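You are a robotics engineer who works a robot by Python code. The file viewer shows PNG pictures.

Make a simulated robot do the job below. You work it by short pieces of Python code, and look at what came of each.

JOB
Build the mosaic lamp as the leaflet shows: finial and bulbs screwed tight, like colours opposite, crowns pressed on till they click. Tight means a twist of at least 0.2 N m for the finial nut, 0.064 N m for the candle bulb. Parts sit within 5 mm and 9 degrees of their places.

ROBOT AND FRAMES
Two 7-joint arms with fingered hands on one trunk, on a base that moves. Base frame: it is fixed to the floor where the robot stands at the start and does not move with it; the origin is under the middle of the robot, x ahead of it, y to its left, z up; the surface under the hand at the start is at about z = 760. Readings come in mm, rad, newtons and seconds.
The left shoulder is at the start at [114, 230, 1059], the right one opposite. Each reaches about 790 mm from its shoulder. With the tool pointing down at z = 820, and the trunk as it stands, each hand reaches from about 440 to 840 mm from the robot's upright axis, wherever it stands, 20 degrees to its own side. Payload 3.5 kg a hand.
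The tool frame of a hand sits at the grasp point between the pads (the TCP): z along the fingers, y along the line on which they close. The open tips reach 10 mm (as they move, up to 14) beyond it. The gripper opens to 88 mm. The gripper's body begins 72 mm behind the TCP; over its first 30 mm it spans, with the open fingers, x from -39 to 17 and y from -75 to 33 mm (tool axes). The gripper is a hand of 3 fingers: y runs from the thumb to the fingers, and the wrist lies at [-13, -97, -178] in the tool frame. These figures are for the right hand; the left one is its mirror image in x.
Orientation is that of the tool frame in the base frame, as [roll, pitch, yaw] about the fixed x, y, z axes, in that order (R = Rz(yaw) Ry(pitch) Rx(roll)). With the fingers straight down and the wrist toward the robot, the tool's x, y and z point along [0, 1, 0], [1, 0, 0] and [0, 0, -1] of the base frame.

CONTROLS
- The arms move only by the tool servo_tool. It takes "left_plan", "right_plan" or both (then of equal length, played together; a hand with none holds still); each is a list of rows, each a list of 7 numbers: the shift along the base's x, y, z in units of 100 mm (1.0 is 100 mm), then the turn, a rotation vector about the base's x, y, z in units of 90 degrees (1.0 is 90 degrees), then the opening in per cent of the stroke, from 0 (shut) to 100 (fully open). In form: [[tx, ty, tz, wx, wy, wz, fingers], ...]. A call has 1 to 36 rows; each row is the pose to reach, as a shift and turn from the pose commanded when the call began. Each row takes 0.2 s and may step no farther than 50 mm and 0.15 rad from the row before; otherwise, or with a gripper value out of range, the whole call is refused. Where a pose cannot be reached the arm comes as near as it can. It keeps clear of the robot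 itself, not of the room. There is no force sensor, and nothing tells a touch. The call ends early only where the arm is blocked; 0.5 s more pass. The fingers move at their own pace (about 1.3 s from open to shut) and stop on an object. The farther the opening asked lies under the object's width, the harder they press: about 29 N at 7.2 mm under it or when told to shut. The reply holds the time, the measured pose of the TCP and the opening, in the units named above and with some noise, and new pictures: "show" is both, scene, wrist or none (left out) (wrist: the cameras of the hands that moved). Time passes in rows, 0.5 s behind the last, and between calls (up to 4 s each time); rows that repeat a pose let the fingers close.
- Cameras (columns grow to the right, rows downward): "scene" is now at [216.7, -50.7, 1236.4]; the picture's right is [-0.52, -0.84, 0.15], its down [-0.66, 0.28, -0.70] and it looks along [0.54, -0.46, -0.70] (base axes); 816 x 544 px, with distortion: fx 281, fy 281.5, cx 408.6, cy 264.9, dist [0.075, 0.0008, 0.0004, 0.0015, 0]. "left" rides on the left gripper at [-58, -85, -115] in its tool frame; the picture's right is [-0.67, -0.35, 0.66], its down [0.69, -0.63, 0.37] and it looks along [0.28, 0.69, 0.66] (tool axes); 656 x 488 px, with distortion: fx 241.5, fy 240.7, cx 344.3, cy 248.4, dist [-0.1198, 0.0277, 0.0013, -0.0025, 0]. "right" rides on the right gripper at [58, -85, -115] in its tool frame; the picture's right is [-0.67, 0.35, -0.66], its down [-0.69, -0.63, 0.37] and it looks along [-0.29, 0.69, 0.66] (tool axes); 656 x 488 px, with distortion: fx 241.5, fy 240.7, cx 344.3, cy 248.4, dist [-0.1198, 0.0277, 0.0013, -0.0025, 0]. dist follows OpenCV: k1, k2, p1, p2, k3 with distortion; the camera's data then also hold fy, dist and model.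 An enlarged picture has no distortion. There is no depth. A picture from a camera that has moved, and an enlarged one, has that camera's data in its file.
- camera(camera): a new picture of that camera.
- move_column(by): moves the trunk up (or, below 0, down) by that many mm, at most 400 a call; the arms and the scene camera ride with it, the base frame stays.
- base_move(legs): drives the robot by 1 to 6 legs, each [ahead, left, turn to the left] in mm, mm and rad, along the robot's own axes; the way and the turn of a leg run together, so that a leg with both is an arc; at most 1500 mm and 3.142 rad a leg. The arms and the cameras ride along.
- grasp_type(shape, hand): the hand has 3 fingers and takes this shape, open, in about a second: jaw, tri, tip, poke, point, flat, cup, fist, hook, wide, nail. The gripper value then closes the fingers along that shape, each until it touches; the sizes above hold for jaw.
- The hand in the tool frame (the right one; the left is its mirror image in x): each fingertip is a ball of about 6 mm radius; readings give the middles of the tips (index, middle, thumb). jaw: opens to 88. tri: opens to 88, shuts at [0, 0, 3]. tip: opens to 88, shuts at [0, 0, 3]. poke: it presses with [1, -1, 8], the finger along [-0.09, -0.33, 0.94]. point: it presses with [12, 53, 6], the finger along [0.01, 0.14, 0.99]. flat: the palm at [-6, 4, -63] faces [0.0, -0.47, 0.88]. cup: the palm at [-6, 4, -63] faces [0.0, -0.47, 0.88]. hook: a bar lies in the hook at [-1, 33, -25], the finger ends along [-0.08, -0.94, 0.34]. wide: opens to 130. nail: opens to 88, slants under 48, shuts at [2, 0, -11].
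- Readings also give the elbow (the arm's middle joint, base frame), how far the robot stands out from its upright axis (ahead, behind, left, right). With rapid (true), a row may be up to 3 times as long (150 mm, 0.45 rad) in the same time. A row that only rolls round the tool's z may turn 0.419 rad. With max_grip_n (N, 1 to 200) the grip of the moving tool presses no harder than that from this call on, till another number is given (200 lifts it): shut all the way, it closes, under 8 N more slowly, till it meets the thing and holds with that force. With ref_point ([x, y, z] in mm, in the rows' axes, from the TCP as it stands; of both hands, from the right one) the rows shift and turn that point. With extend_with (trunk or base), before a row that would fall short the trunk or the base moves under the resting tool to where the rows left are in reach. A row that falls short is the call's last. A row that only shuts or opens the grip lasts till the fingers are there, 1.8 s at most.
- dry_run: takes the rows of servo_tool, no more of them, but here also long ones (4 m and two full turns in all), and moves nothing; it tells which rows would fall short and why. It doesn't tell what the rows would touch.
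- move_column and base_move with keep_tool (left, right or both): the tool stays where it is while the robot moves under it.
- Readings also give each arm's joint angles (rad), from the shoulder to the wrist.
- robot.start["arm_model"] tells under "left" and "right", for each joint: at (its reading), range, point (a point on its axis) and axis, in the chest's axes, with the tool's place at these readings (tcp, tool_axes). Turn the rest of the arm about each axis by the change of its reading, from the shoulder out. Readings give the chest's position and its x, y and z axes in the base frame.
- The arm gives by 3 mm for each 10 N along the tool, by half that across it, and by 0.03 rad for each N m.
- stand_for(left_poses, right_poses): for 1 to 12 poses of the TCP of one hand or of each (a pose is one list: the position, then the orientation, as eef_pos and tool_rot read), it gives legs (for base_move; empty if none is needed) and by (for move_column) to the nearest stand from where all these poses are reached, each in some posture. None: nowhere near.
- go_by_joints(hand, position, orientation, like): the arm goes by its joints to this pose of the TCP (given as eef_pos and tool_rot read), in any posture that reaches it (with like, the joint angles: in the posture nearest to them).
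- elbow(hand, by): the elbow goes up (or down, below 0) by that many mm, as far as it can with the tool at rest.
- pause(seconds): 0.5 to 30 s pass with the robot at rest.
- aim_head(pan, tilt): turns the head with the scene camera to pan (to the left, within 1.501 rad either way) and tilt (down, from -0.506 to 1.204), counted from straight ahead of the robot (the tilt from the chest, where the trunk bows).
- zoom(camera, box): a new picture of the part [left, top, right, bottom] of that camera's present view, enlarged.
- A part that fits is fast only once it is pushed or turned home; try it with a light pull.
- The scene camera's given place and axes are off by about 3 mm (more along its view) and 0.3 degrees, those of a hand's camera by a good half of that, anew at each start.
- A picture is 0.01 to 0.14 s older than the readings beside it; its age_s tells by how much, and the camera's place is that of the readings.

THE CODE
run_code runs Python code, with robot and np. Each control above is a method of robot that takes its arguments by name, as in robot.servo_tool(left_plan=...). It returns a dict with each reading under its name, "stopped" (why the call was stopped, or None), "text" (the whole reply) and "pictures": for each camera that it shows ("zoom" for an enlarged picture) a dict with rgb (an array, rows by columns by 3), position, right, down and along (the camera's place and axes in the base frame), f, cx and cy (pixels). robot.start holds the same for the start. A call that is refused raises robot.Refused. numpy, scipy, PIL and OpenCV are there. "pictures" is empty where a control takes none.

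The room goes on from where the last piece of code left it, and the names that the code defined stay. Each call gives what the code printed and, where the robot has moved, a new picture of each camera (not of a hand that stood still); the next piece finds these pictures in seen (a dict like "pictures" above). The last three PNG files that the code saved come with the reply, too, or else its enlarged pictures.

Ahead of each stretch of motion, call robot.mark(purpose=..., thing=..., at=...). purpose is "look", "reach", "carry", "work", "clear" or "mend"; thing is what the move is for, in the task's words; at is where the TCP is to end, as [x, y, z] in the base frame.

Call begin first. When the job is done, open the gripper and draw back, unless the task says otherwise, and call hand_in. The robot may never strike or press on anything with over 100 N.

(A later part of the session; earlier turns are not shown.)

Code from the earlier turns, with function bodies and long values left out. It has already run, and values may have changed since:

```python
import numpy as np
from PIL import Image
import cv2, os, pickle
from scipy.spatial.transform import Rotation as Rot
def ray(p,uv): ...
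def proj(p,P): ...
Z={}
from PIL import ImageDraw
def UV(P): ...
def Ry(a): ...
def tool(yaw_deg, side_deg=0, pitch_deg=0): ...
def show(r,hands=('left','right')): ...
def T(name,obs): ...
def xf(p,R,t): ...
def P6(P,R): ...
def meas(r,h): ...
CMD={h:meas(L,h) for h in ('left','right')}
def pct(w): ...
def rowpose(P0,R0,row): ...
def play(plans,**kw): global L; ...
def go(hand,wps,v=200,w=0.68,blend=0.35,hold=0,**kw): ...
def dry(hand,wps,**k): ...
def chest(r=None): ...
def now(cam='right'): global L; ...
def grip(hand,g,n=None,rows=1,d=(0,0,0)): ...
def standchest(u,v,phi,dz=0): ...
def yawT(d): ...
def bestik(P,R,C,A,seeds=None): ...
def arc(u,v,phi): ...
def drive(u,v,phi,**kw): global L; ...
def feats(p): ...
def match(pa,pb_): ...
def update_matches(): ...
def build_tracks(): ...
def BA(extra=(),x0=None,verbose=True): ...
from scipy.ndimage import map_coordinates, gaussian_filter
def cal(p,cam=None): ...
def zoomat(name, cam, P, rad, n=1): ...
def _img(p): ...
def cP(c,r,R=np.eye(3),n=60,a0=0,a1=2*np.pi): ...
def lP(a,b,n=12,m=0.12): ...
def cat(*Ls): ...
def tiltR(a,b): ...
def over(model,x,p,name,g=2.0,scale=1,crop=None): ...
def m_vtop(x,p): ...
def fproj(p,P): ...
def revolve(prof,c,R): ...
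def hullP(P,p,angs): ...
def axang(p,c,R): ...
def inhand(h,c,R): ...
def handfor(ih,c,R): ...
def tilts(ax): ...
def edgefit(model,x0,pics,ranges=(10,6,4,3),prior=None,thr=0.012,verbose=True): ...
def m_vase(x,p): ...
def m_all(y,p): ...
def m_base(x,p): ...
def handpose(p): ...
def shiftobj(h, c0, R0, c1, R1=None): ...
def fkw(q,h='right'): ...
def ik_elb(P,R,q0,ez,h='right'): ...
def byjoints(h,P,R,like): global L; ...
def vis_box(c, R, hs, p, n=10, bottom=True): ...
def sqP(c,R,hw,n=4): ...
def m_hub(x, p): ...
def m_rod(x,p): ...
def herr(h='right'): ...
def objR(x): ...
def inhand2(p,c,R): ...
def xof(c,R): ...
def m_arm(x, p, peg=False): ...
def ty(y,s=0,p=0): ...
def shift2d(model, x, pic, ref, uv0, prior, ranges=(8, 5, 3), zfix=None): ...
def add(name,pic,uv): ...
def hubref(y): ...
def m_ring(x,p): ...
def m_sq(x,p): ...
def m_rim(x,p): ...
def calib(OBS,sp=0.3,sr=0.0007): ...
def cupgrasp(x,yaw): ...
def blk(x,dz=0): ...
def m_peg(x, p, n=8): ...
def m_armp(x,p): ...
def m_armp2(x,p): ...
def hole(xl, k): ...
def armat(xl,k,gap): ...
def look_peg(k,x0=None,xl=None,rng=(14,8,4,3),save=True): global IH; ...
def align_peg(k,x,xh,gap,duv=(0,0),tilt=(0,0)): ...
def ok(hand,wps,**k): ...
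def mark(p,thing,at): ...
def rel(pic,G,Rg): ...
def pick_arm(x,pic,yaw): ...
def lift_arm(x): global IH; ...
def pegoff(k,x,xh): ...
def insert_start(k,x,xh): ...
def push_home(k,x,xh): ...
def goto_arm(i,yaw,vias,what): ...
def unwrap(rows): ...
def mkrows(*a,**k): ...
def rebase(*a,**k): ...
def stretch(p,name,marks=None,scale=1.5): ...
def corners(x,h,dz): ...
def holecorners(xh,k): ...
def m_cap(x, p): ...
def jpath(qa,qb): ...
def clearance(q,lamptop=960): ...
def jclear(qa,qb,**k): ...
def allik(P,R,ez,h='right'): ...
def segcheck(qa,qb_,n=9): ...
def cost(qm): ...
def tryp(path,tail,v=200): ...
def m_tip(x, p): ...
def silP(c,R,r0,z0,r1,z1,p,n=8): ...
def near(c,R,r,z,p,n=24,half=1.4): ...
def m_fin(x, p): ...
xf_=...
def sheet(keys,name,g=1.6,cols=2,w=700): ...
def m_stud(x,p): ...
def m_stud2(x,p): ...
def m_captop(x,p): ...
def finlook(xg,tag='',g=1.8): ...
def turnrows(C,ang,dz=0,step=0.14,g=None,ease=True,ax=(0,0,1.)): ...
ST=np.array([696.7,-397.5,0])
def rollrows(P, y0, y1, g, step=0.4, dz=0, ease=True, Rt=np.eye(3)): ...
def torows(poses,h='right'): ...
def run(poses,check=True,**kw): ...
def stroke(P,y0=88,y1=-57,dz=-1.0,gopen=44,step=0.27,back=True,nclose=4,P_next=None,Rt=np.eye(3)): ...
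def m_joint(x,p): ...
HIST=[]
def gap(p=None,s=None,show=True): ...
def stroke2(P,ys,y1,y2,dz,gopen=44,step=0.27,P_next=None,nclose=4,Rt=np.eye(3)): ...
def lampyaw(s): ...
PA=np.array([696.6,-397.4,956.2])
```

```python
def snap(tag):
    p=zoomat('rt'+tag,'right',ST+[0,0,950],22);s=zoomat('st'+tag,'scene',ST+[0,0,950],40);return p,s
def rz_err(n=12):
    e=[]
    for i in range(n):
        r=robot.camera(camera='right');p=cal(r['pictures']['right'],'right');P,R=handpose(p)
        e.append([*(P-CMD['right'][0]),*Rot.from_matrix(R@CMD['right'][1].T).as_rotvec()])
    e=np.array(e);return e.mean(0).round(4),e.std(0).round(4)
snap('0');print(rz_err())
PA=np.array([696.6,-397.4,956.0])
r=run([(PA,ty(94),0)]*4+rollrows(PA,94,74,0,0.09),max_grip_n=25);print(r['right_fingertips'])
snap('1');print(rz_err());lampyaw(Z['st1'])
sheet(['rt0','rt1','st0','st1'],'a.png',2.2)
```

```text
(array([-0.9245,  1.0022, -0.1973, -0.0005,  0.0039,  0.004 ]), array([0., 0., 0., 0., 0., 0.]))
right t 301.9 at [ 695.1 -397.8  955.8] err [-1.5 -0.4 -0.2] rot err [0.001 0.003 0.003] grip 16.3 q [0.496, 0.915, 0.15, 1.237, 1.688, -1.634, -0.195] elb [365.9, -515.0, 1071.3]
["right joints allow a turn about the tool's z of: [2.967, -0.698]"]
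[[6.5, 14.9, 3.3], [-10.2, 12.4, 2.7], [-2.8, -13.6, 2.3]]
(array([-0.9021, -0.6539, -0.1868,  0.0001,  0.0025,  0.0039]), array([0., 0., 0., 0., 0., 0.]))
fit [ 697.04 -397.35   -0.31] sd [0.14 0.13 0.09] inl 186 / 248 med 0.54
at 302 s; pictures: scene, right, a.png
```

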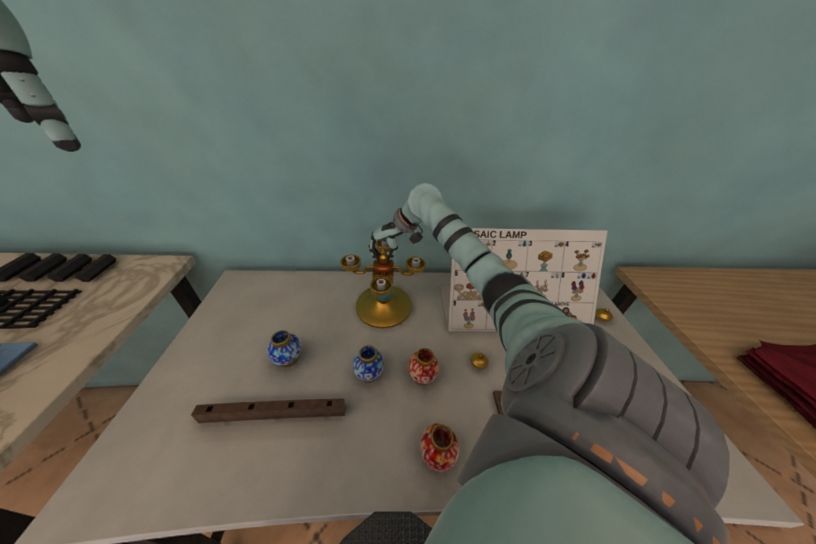

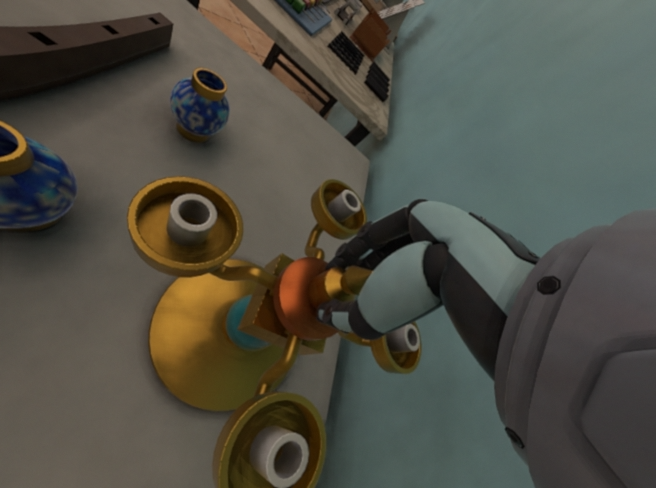

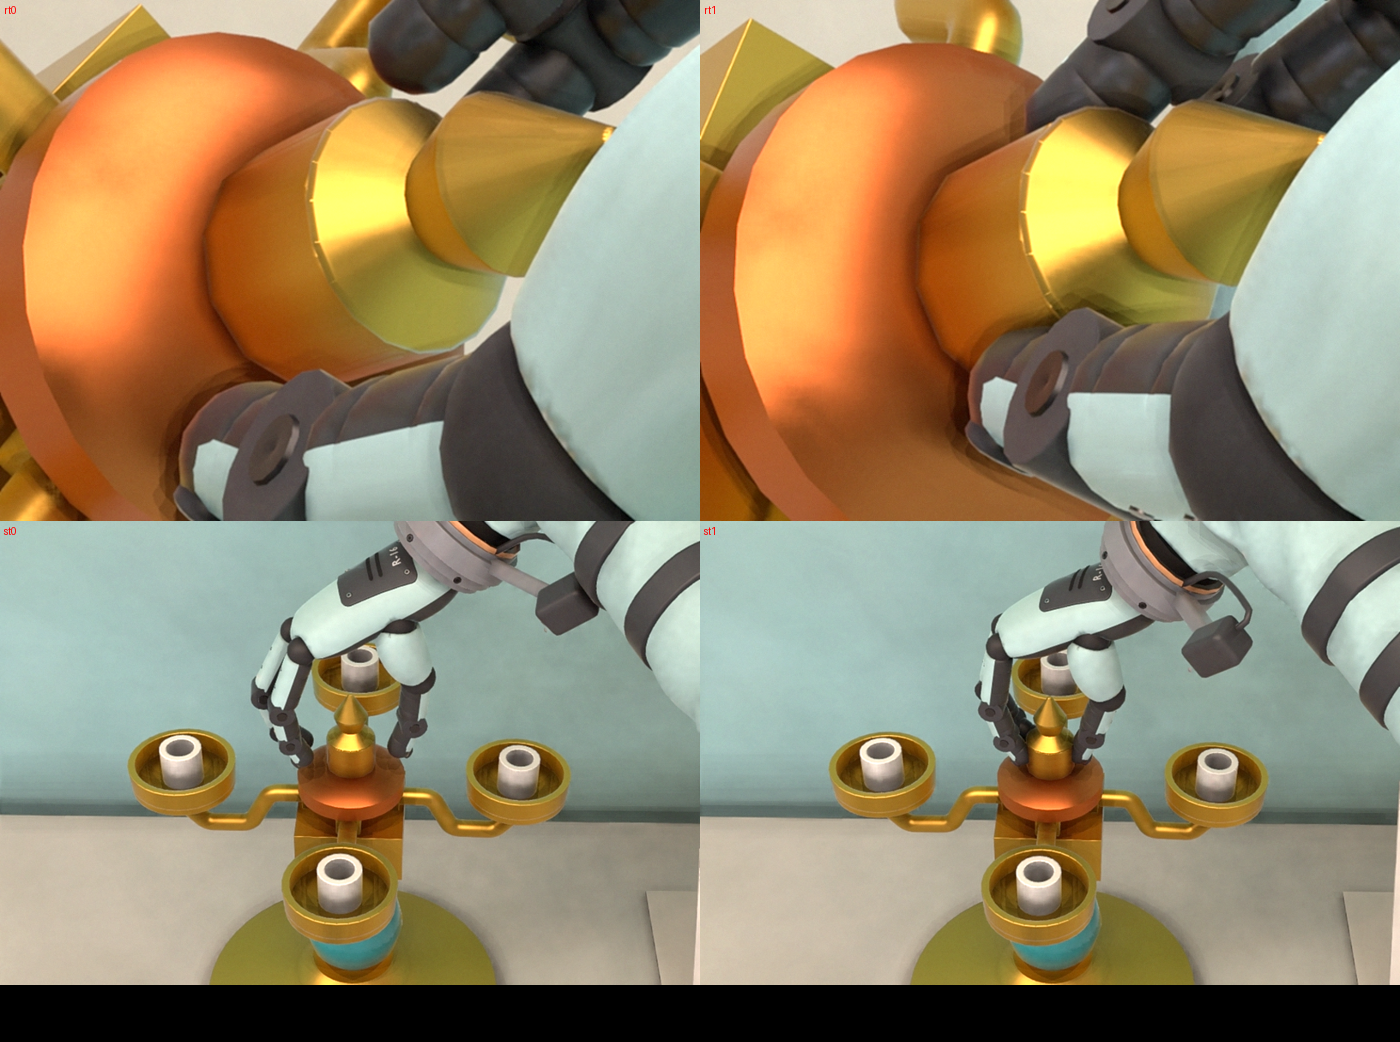

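```python
def facet(p,c0,rad=12.95,z=0.0,n=12,half=1.15,fitc=None):
    # phase of the foot polygon from its outline
    xj=edgefit(m_fin,[*c0,0,0,*xf_[5:]],[p],ranges=(24,14,8,5),prior=[3,3,0.3,0,0,0,0,0,0,0],verbose=False)
    c=np.array(xj[:3]);o=np.array(p['position'])-c;az=np.arctan2(o[1],o[0])
    th=np.linspace(az-1.35,az+0.55,150);rr=np.linspace(11.3,14.3,91);G=_img(p);out=[]
    for t in th:
        uv=proj(p,c+np.c_[rr*np.cos(t),rr*np.sin(t),0*rr+z])
        g=sum(np.gradient(map_coordinates(G[k],[uv[:,1],uv[:,0]],order=1))**2 for k in range(3));out.append(rr[np.argmax(gaussian_filter(g,2))])
    out=np.array(out);return th,out,c
import matplotlib;matplotlib.use('Agg')
```

```text
Traceback (most recent call last):
  File "code139", line 10, in <module>
    import matplotlib;matplotlib.use('Agg')
    ^^^^^^^^^^^^^^^^^
ModuleNotFoundError: No module named 'matplotlib'
at 302 s; pictures: none, as the robot has not moved
```

```python
def unroll(p,c0,a0,a1,z=0.0,r0=10.5,r1=15):
    xj=edgefit(m_fin,[*c0,0,0,*xf_[5:]],[p],ranges=(24,14,8,5),prior=[3,3,0.3,0,0,0,0,0,0,0],verbose=False);c=np.array(xj[:3])
    th=np.radians(np.linspace(a0,a1,1000));rr=np.linspace(r0,r1,180)
    P=c+np.stack([rr[:,None]*np.cos(th),rr[:,None]*np.sin(th),0*rr[:,None]*th+z],2).reshape(-1,3)
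    uv=proj(p,P);im=np.stack([map_coordinates(p['rgb'][:,:,k].astype(float),[uv[:,1],uv[:,0]],order=1).reshape(180,1000) for k in range(3)],2)
    I=Image.fromarray(np.clip(im*3.2,0,255).astype(np.uint8));d=ImageDraw.Draw(I)
    for a in range(int(np.ceil(a0/10))*10,int(a1),10):
        x_=(a-a0)/(a1-a0)*1000;d.line([x_,0,x_,8],fill='white');d.text((x_+2,8),str(a),fill='white')
    return I
def stack(ims,name):
    S=Image.new('RGB',(max(i.width for i in ims),sum(i.height+4 for i in ims)));y=0
    for I in ims: S.paste(I,(0,y));y+=I.height+4
    S.save(name)
for t in '01':
    o=np.array(Z['rt'+t]['position'])-ST;print(np.degrees(np.arctan2(o[1],o[0]))%360)
stack([unroll(Z['rt'+t],[696.6,-397.3,942.6],110,250) for t in '01'],'a.png')
```

```text
218.53458769381666
199.39340265471458
at 302 s; pictures: a.png
```

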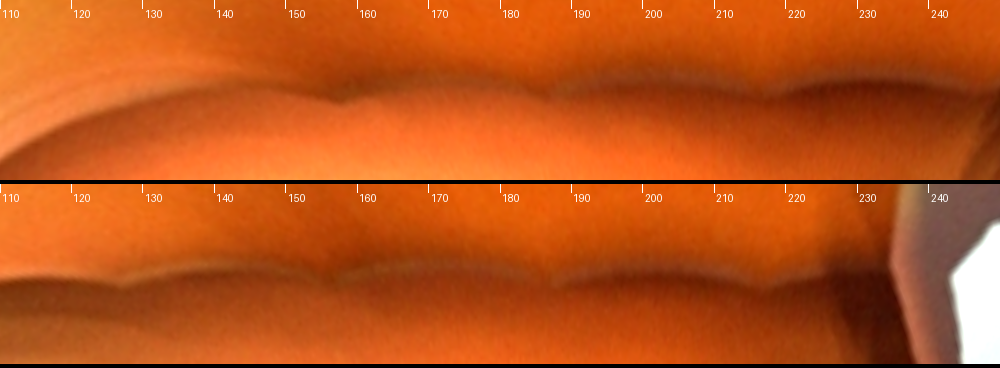

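```python
r=run([(PA,ty(74),0)]*1+rollrows(PA,74,40,0,0.11),max_grip_n=30);print(r['right_fingertips'])
pl=cal(robot.camera(camera='right')['pictures']['right'],'right');snap('2');print(rz_err(1)[0]);lampyaw(Z['st2'])
stack([unroll(Z['rt'+t],[696.6,-397.3,942.6],90,230) for t in '012'],'a.png');sheet(['rt2','st2'],'b.png',2.2)
```

```text
right t 303.8 at [ 695.5 -399.4  955.3] err [-1.1 -2.  -0.7] rot err [-0.002  0.005  0.003] grip 15.3 q [0.391, 0.916, 0.098, 1.504, 1.264, -1.513, 0.545] elb [346.1, -530.3, 1059.5]
["right joints allow a turn about the tool's z of: [2.443, -1.396]"]
[[1.8, 14.9, 2.3], [-8.3, 12.5, 2.1], [-0.3, -15.2, 2.1]]
[-0.6645 -1.3013 -1.7252 -0.0053  0.0074  0.0045]
fit [ 697.71 -397.56   -0.33] sd [0.15 0.13 0.09] inl 171 / 245 med 0.57
at 304 s; pictures: scene, right, a.png, b.png
```

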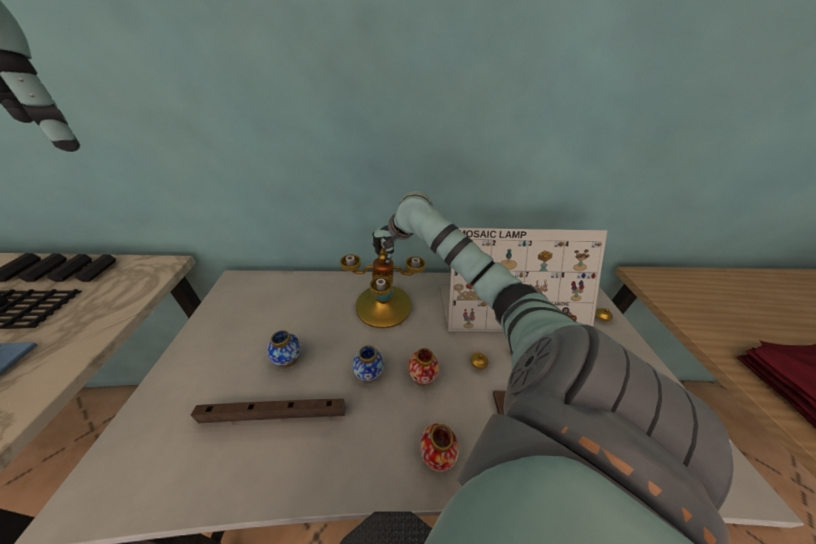

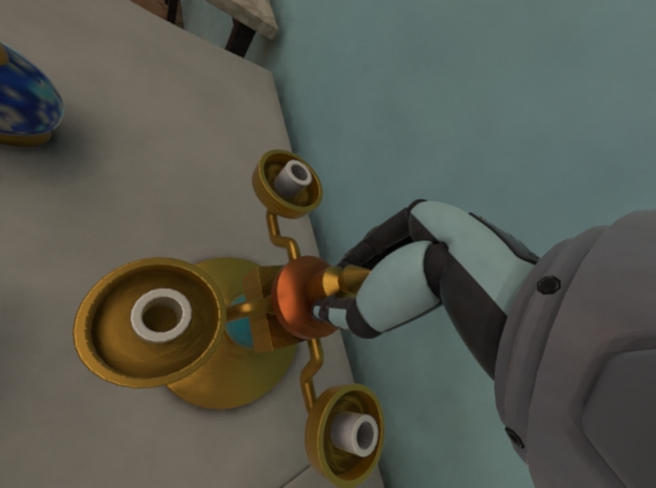

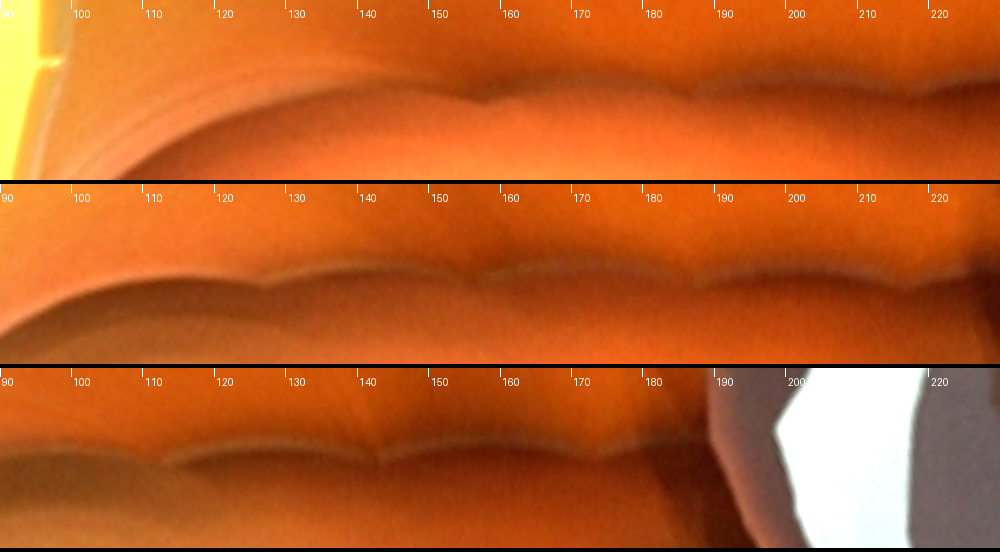

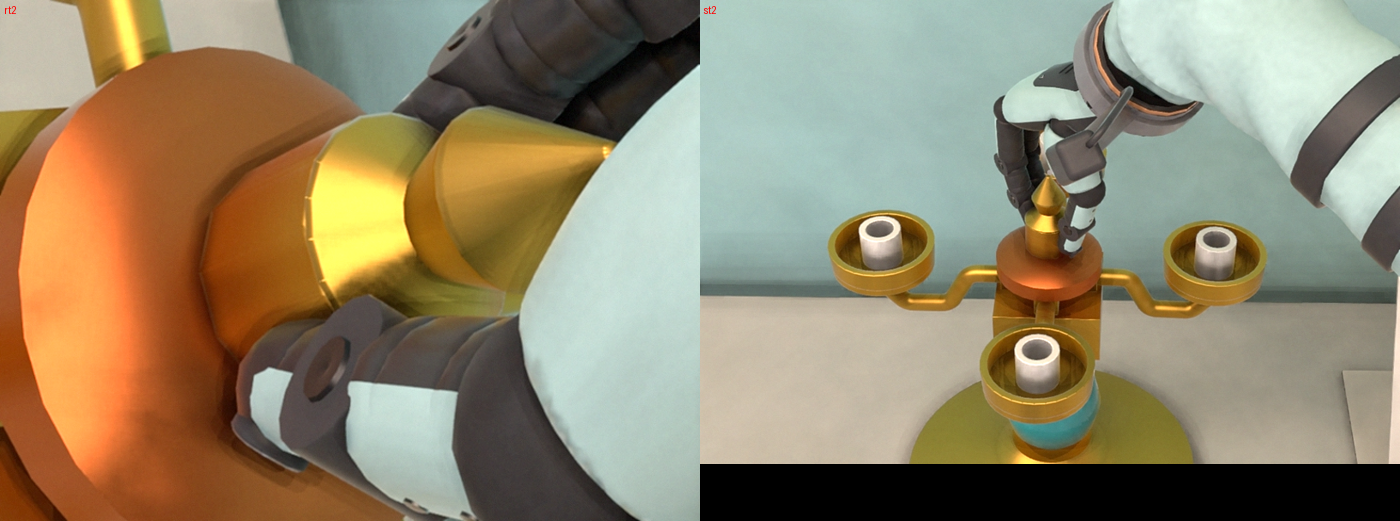

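```python
stack([unroll(Z['rt'+t],[696.6,-397.3,942.6],120,280,z=18.65,r0=11,r1=14.5) for t in '012'],'a.png')
stack([unroll(Z['rt'+t],[696.6,-397.3,942.6],90,290,z=32.14,r0=7.5,r1=11) for t in '012'],'b.png')
```

```text
at 304 s; pictures: a.png, b.png
```

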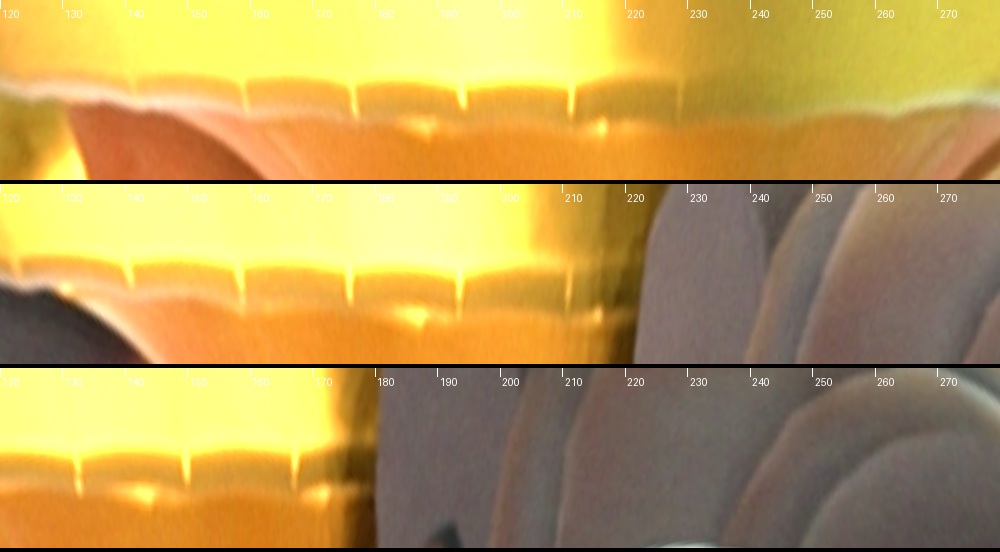

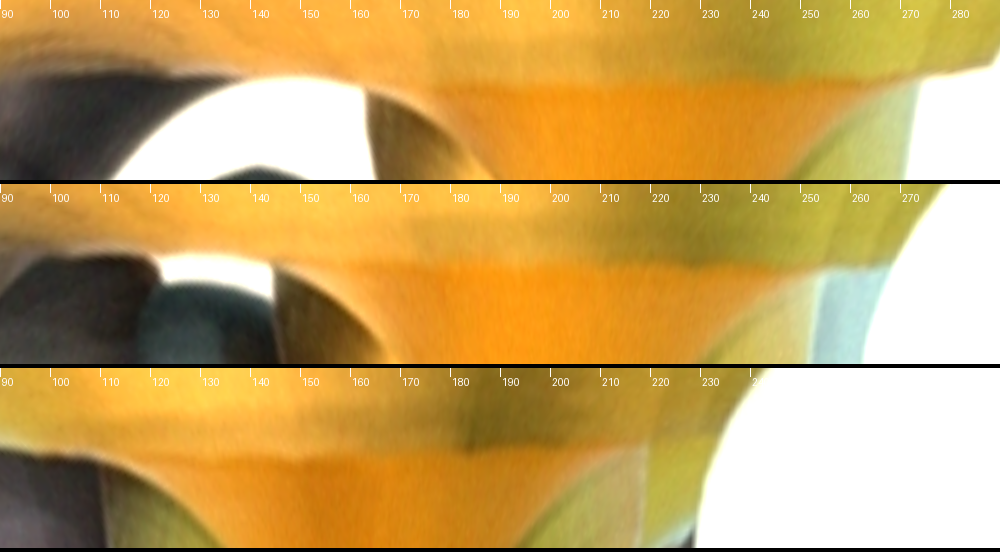

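```python
def track(t,ya):
    p=Z['rt'+t];o=np.array(p['position'])-ST;az=np.degrees(np.arctan2(o[1],o[0]));az=az%360 if az%360<300 else az
    a0=round(az/10)*10-80
    return [unroll(p,[696.6,-397.3,942.6],a0,a0+140,z=18.65,r0=11,r1=14.5).point(lambda v:v*0.8),unroll(p,[696.6,-397.3,942.6],a0,a0+140)]
r=run(rollrows(PA,40,15,0,0.11));print(r['right_fingertips'])
snap('3');print(rz_err(1)[0]);lampyaw(Z['st3'])
stack(track('2',0)+track('3',0),'a.png');sheet(['rt3','st3'],'b.png',2.2)
```

```text
right t 305.1 at [ 695.5 -398.3  954.9] err [-1.1 -0.9 -1.1] rot err [ 0.002 -0.004  0.006] grip 15.2 q [0.415, 0.845, 0.068, 1.59, 0.998, -1.707, 1.108] elb [349.8, -513.1, 1042.8]
["right joints allow a turn about the tool's z of: [1.92, -1.745]"]
[[1.8, 14.9, 2.3], [-8.3, 12.5, 2.1], [-2.8, -14.9, 2.4]]
[-0.5804 -0.721  -0.4569 -0.0024 -0.0031  0.0059]
fit [ 701.61 -399.23   -0.23] sd [0.2  0.19 0.13] inl 80 / 205 med 1.43
at 305 s; pictures: scene, right, a.png, b.png
```

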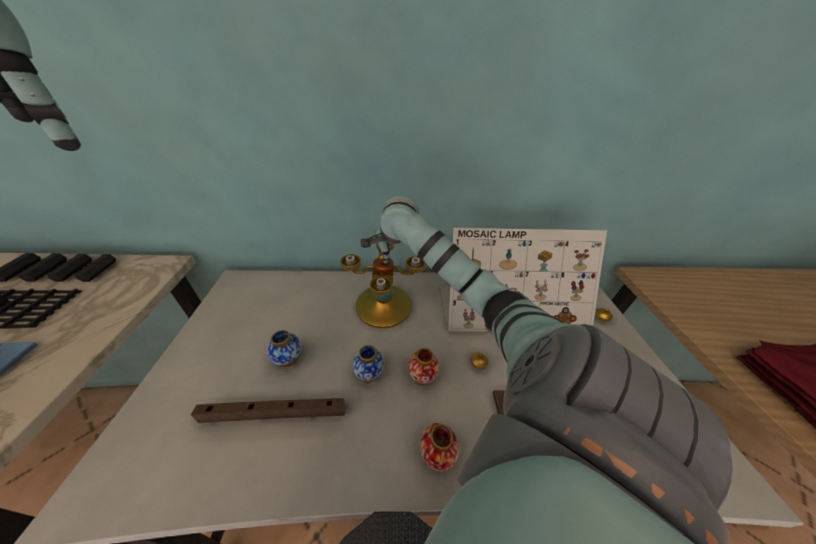

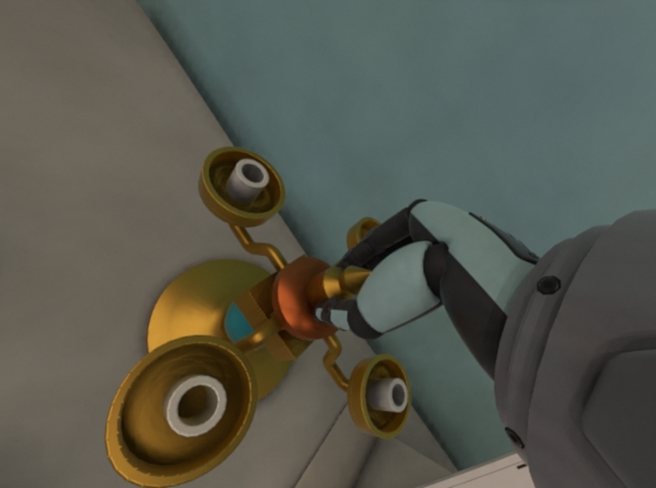

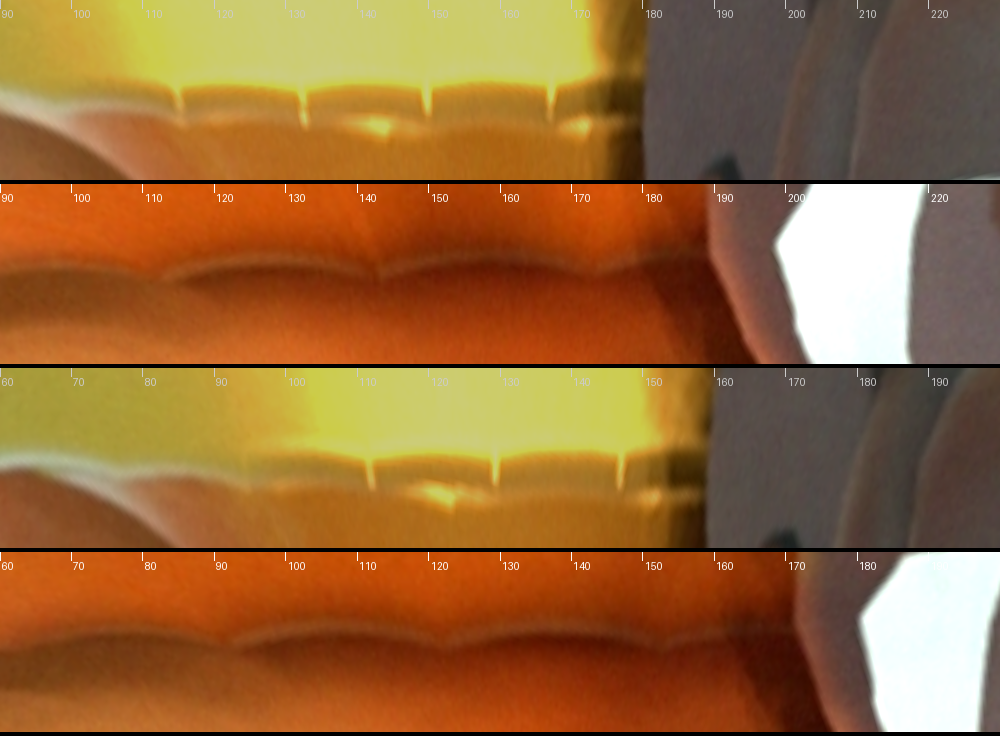

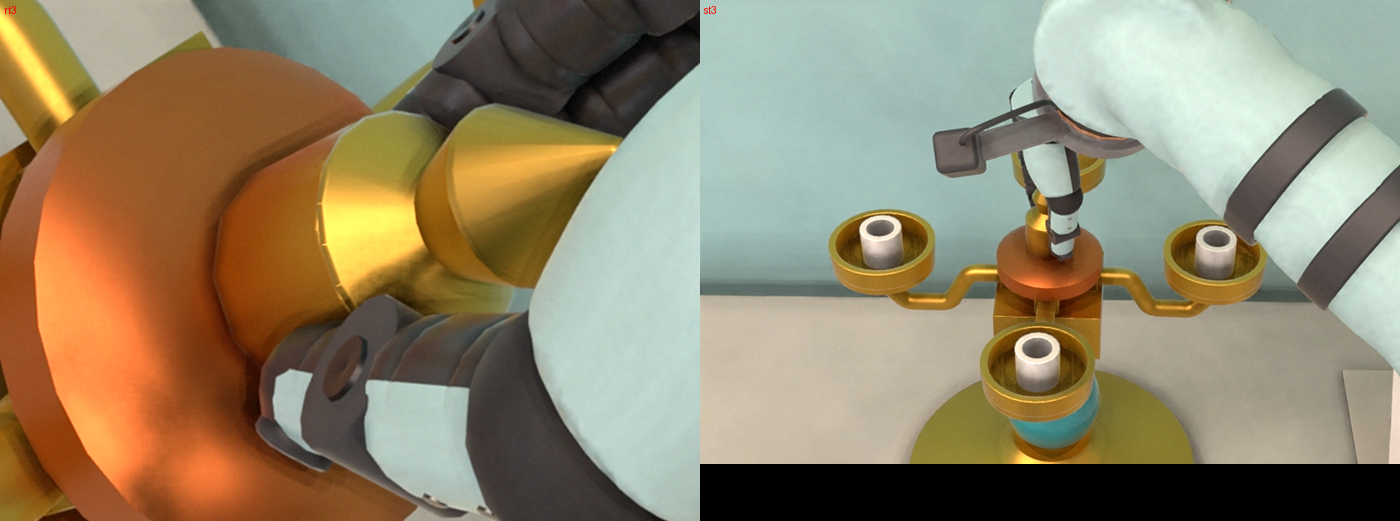

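```python
r=run(rollrows(PA,15,-10,0,0.11));print(r['right_fingertips'])
snap('4');print(rz_err(1)[0]);lampyaw(Z['st4'])
stack(track('3',0)+track('4',0),'a.png');sheet(['rt4','st4'],'b.png',2.2)
```

```text
right t 306.4 at [ 695.7 -396.8  954.3] err [-0.9  0.6 -1.7] rot err [0.006 0.002 0.004] grip 14.3 q [0.51, 0.719, 0.066, 1.559, 0.848, -2.04, 1.604] elb [360.3, -470.5, 1029.8]
["right joints allow a turn about the tool's z of: [1.571, -2.269]"]
[[3.3, 14.3, 3.0], [-8.7, 12.1, 3.4], [-3.7, -14.8, 2.0]]
[-1.0602  0.3355 -0.9293  0.0039  0.0052  0.0042]
fit [ 698.4  -398.1    -0.47] sd [0.21 0.15 0.13] inl 116 / 179 med 0.73
at 306 s; pictures: scene, right, a.png, b.png
```

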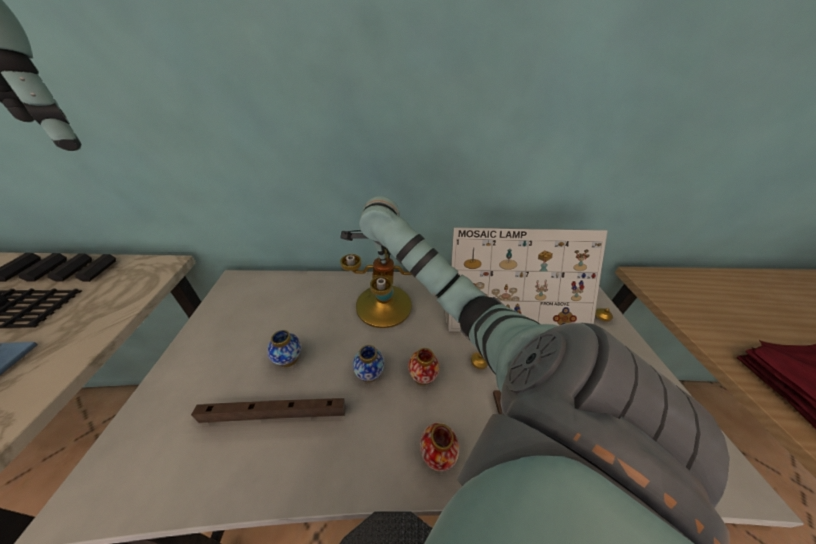

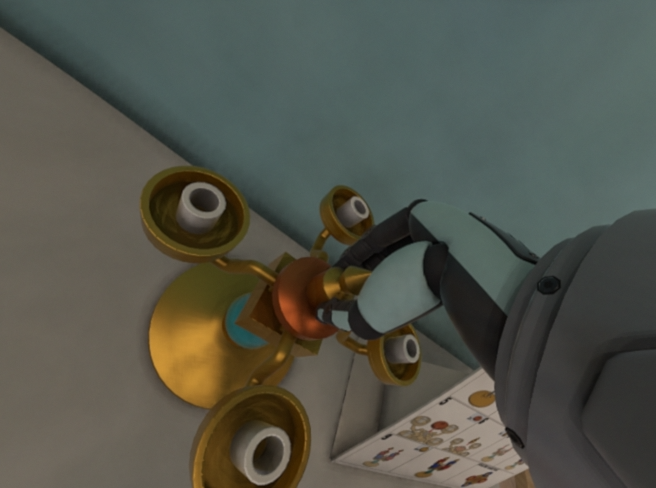

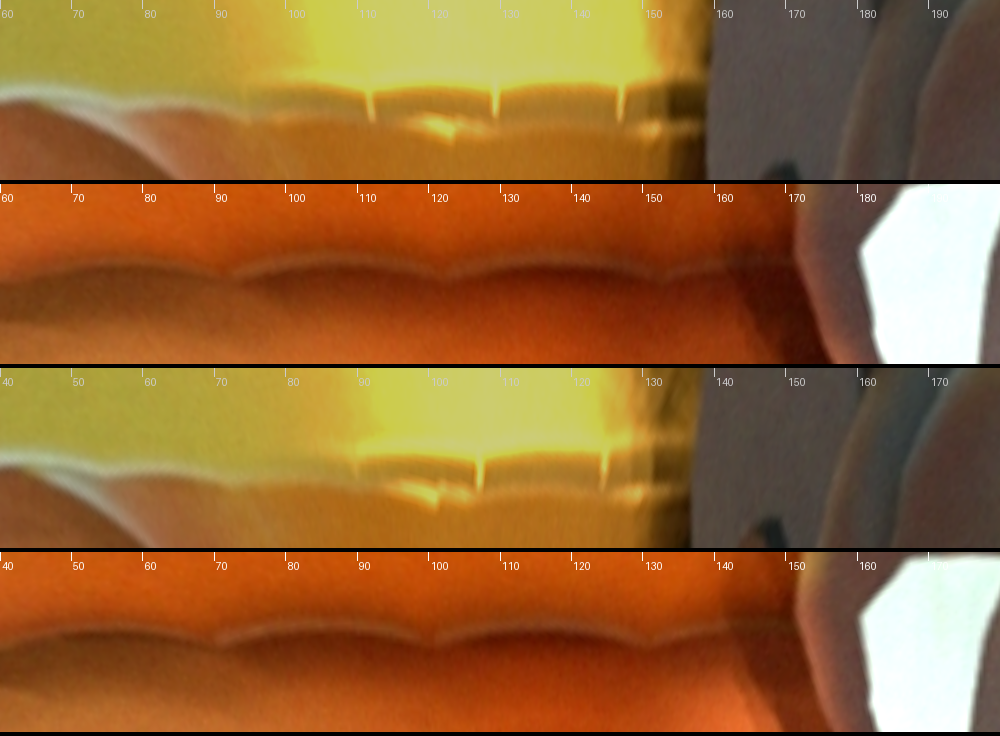

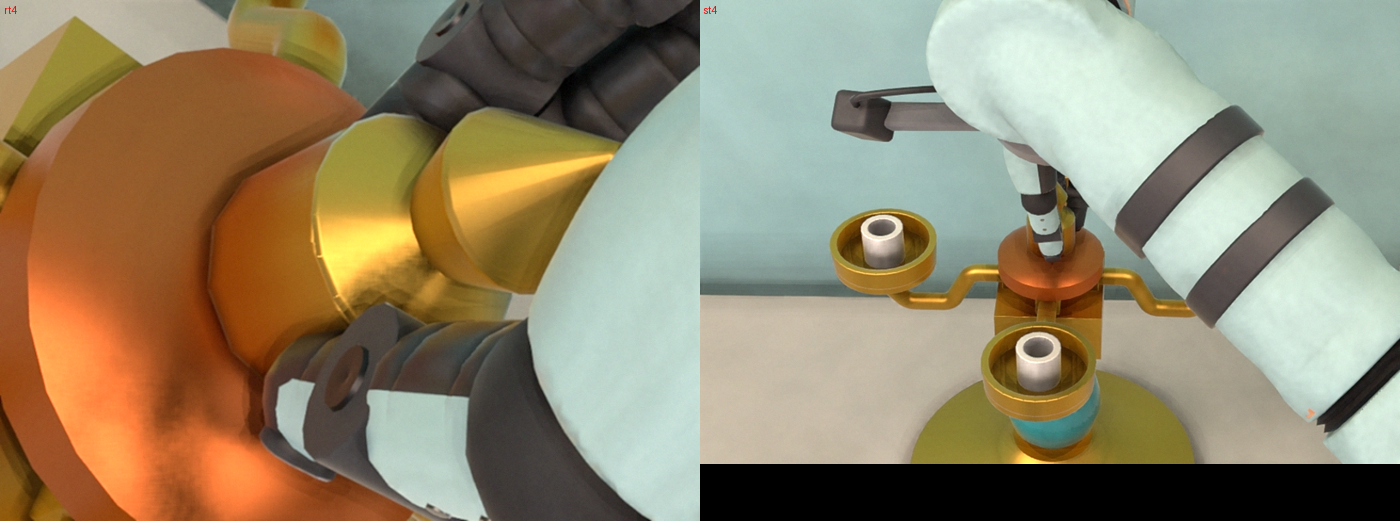

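```python
r=run(rollrows(PA,-10,-40,0,0.12));print(r['right_fingertips'])
snap('5');print(rz_err(1)[0])
stack(track('4',0)+track('5',0),'a.png');sheet(['rt5','st5'],'b.png',2.2)
```

```text
right t 307.8 at [ 696.  -396.2  954.5] err [-0.6  1.2 -1.5] rot err [0.005 0.003 0.011] grip 15.5 q [0.668, 0.532, 0.154, 1.377, 0.672, -2.391, 2.091] elb [381.8, -405.0, 1029.8]
["right joints allow a turn about the tool's z of: [1.047, -2.793]"]
[[2.5, 15.7, 2.5], [-10.0, 12.7, 3.0], [-4.7, -13.9, 2.2]]
[ 1.2104  0.9544 -1.3218  0.0057  0.0013  0.0119]
at 308 s; pictures: scene, right, a.png, b.png
```

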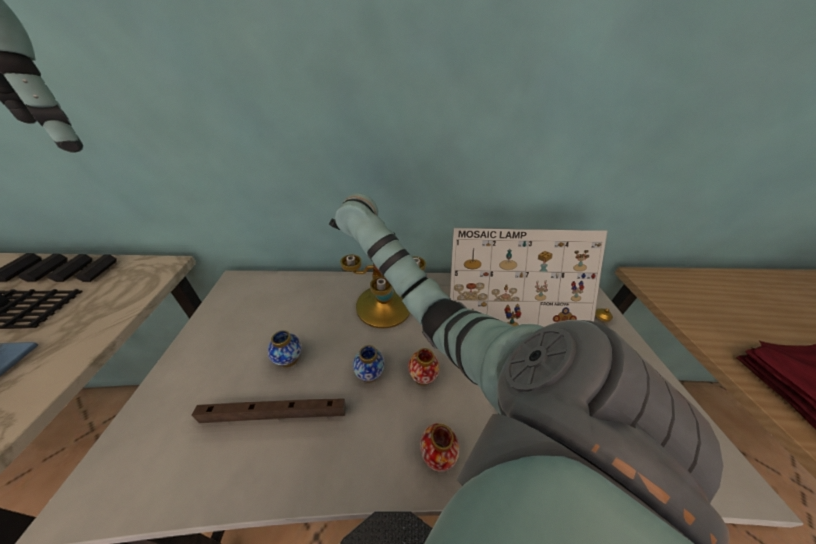

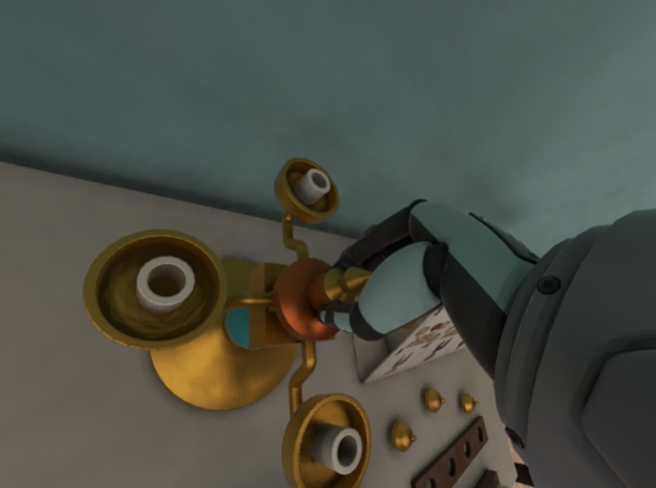

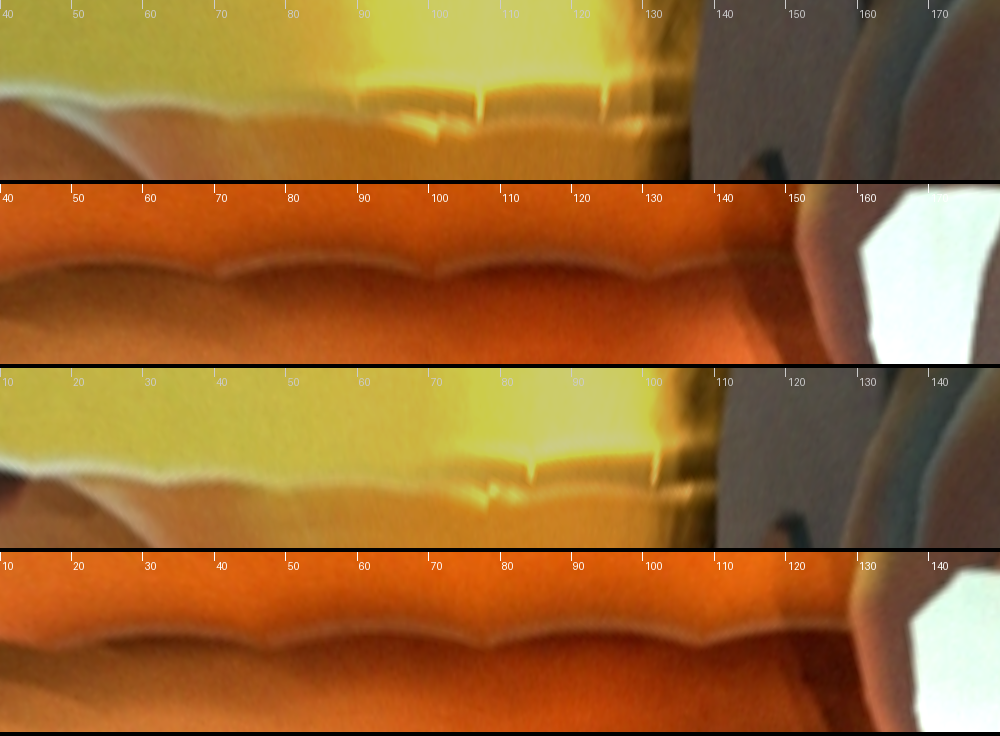

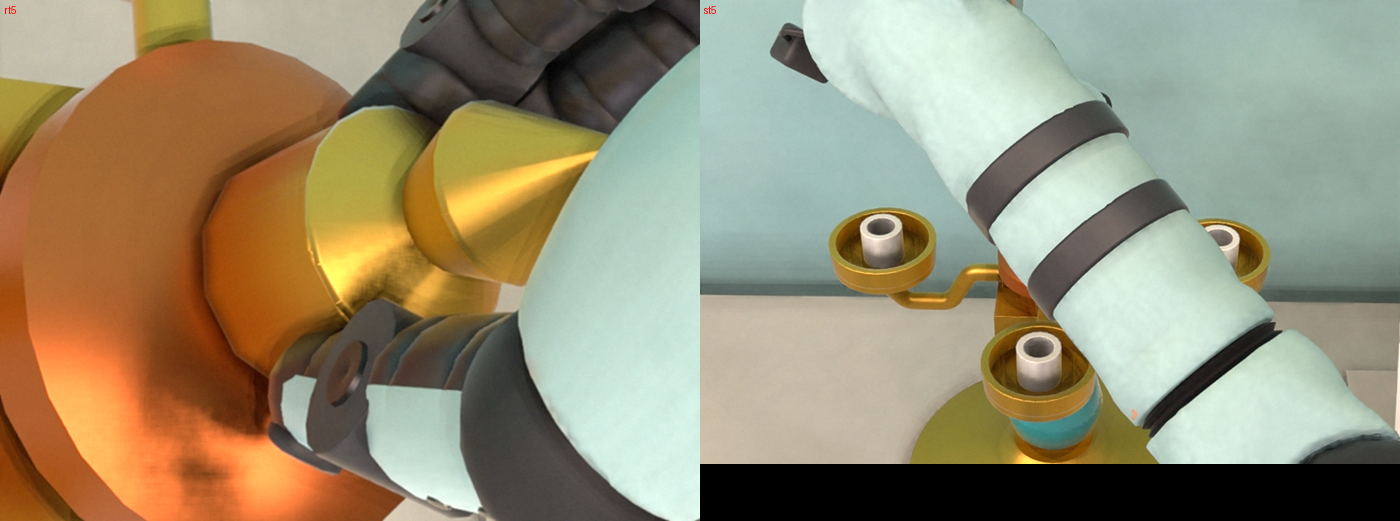

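```python
r=run(rollrows(PA,-40,-62,0,0.11));print(r['right_fingertips'])
snap('6');print(rz_err(1)[0])
pl=cal(robot.camera(camera='right')['pictures']['right'],'right')
stack(track('5',0)+track('6',0),'a.png');sheet(['rt6','st6'],'b.png',2.2)
```

```text
right t 309.0 at [ 695.9 -396.   954.6] err [-0.7  1.4 -1.4] rot err [0.008 0.003 0.01 ] grip 15.2 q [0.824, 0.412, 0.316, 1.155, 0.497, -2.559, 2.41] elb [403.8, -353.3, 1046.0]
["right joints allow a turn about the tool's z of: [0.524, -3.142]"]
[[2.5, 15.7, 2.5], [-10.5, 13.2, 3.8], [-3.9, -13.3, 1.7]]
[-0.3608  0.6762 -0.7524  0.0086  0.0057  0.0082]
at 309 s; pictures: scene, right, a.png, b.png
```

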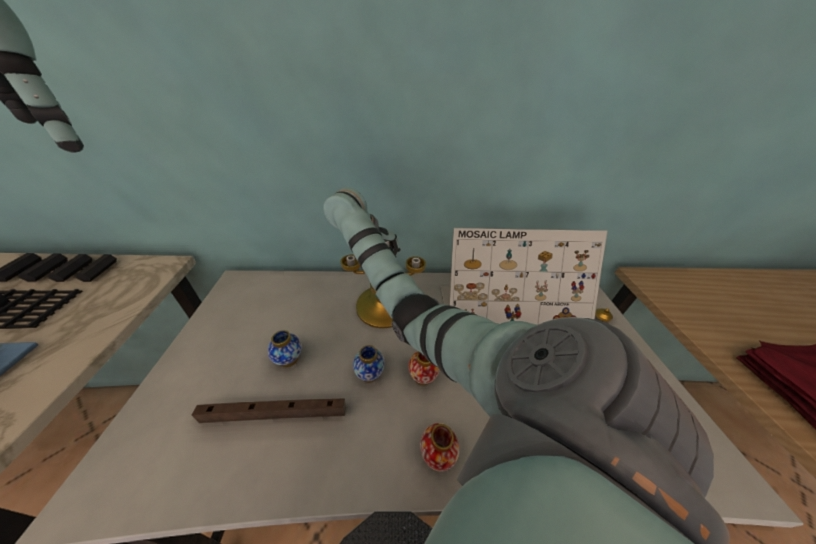

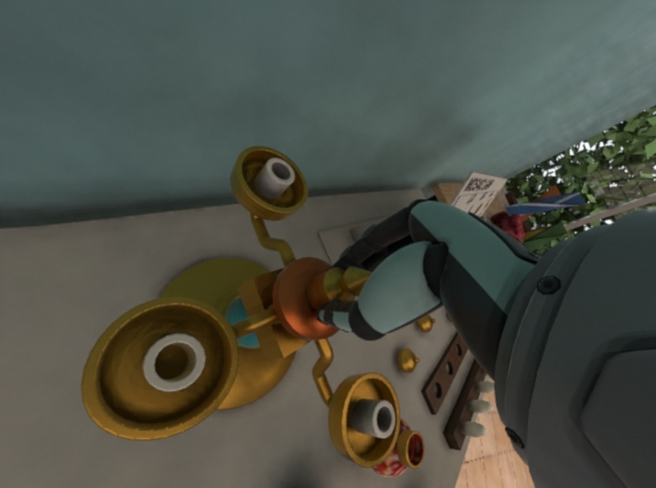

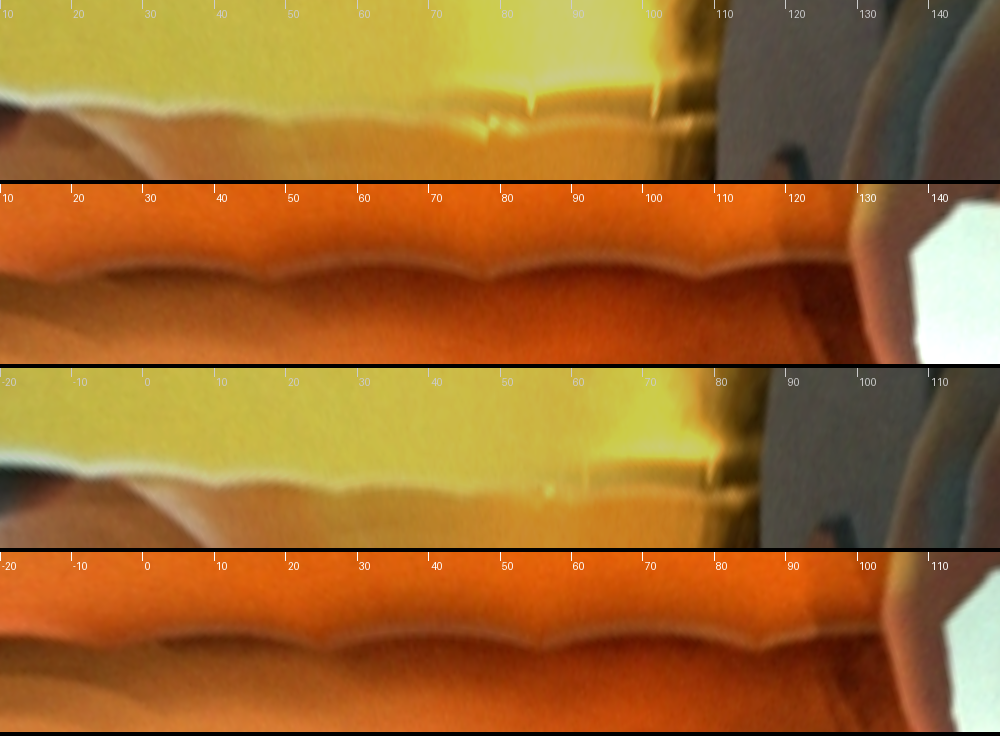

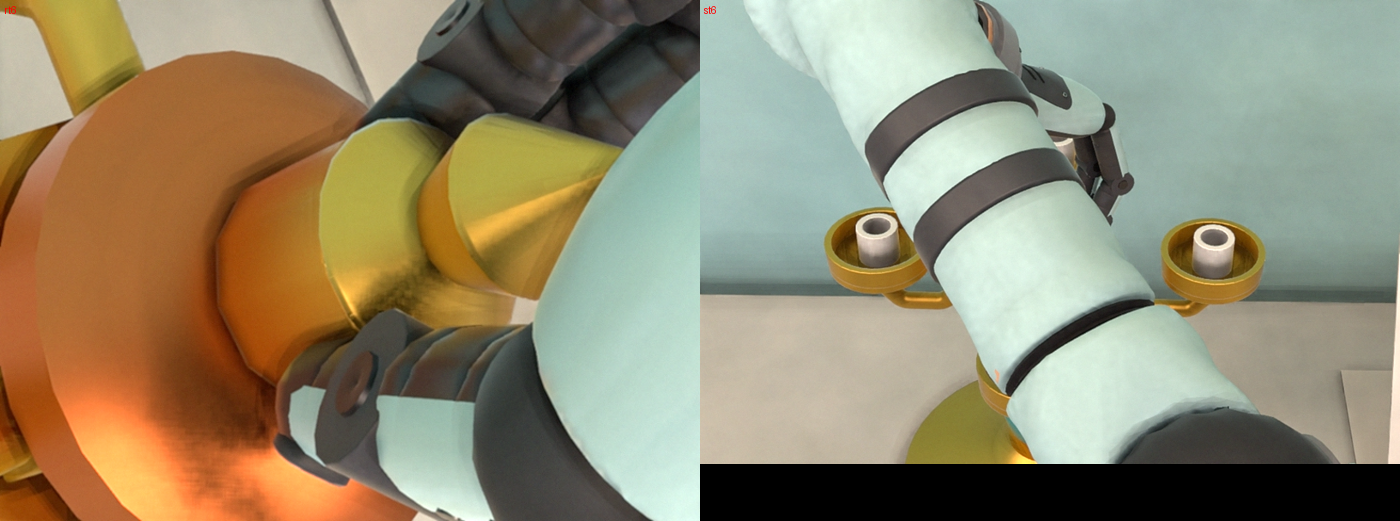

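```python
def shots(boxes,cam='right'): return [cal(robot.zoom(camera=cam,box=b)['pictures']['zoom'],cam) for b in boxes]
def spring(A,B,depthf):
    # small motion of the camera between two sets of enlarged pictures, from tracked corners of fixed things
    J=[];Y=[]
    for a,b in zip(A,B):
        ga=cv2.cvtColor(a['rgb'],cv2.COLOR_RGB2GRAY);gb=cv2.cvtColor(b['rgb'],cv2.COLOR_RGB2GRAY)
        ga=cv2.GaussianBlur(ga,(0,0),1.2);gb=cv2.GaussianBlur(gb,(0,0),1.2);gb=np.clip(gb*(np.median(ga)/np.median(gb)),0,255).astype(np.uint8)
        pts=cv2.goodFeaturesToTrack(ga,60,0.05,12)
        if pts is None: continue
        q,st,er=cv2.calcOpticalFlowPyrLK(ga,gb,pts,None,winSize=(31,31),maxLevel=3)
        for u,v,s_ in zip(pts[:,0],q[:,0],st[:,0]):
            if not s_: continue
            o,d=ray(a,u);X=depthf(o,d)
            if X is None: continue
            C=np.array(CMD['right'][0]);base=proj(a,X)[0];row=[]
            for k in range(6):
                e=np.zeros(6);e[k]=1 if k<3 else 0.001
                row.append(proj(a,X-e[:3]-np.cross(e[3:],X-C))[0]-base)
            J.append(np.array(row).T);Y.append(v-u)
    J=np.array(J);Y=np.array(Y);w=np.ones(len(Y))
    for it in range(15):
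        A_=(J*w[:,None,None]).reshape(-1,6);x=np.linalg.solve(A_.T@A_+np.diag([.3,.3,.3,.01,.01,.01]),A_.T@(Y*w[:,None]).ravel());res=np.linalg.norm(J@x-Y,axis=1);w=1/np.sqrt(1+(res/0.4)**4)
    print('shift mm',x[:3].round(2),'turn mrad',x[3:].round(1),'inl',int((res<0.6).sum()),'/',len(res),'sd',(0.4*np.sqrt(np.diag(np.linalg.inv(A_.T@A_+1e-3*np.eye(6))))).round(2));return x
def dep(o,d):
    if d[2]<-0.05:
        X=o+d*(765-o[2])/d[2];u=UV(X)
        if 312<u[0]<960 and -850<u[1]<400: return X
    return o+d*2500
BX=[[440,150,540,225],[530,120,630,195],[385,300,495,400],[400,390,500,465],[305,200,365,245],[20,185,140,270]]
A0=shots(BX)
r=grip('right',44,rows=2);print(rz_err(1)[0])
A1=shots(BX);x_=spring(A0,A1,dep)
sheet(A0,'a.png',1.8,3,450);snap('7');stack(track('6',0)+track('7',0),'b.png')
```

```text
right t 310.5 at [ 696.4 -397.1  954.5] err [-0.2  0.3 -1.5] rot err [0.005 0.005 0.003] grip 39.3 q [0.827, 0.412, 0.318, 1.15, 0.494, -2.559, 2.414] elb [402.8, -354.5, 1048.1]
["right joints allow a turn about the tool's z of: [0.524, -3.142]"]
[0.3084 0.7161 0.3175 0.0058 0.0061 0.0029]
shift mm [ 0.62 -0.64 -0.09] turn mrad [-1.4  0.6 -7.5] inl 129 / 250 sd [0.11 0.06 0.1  0.04 0.07 0.04]
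at 311 s; pictures: scene, right, a.png, b.png
```

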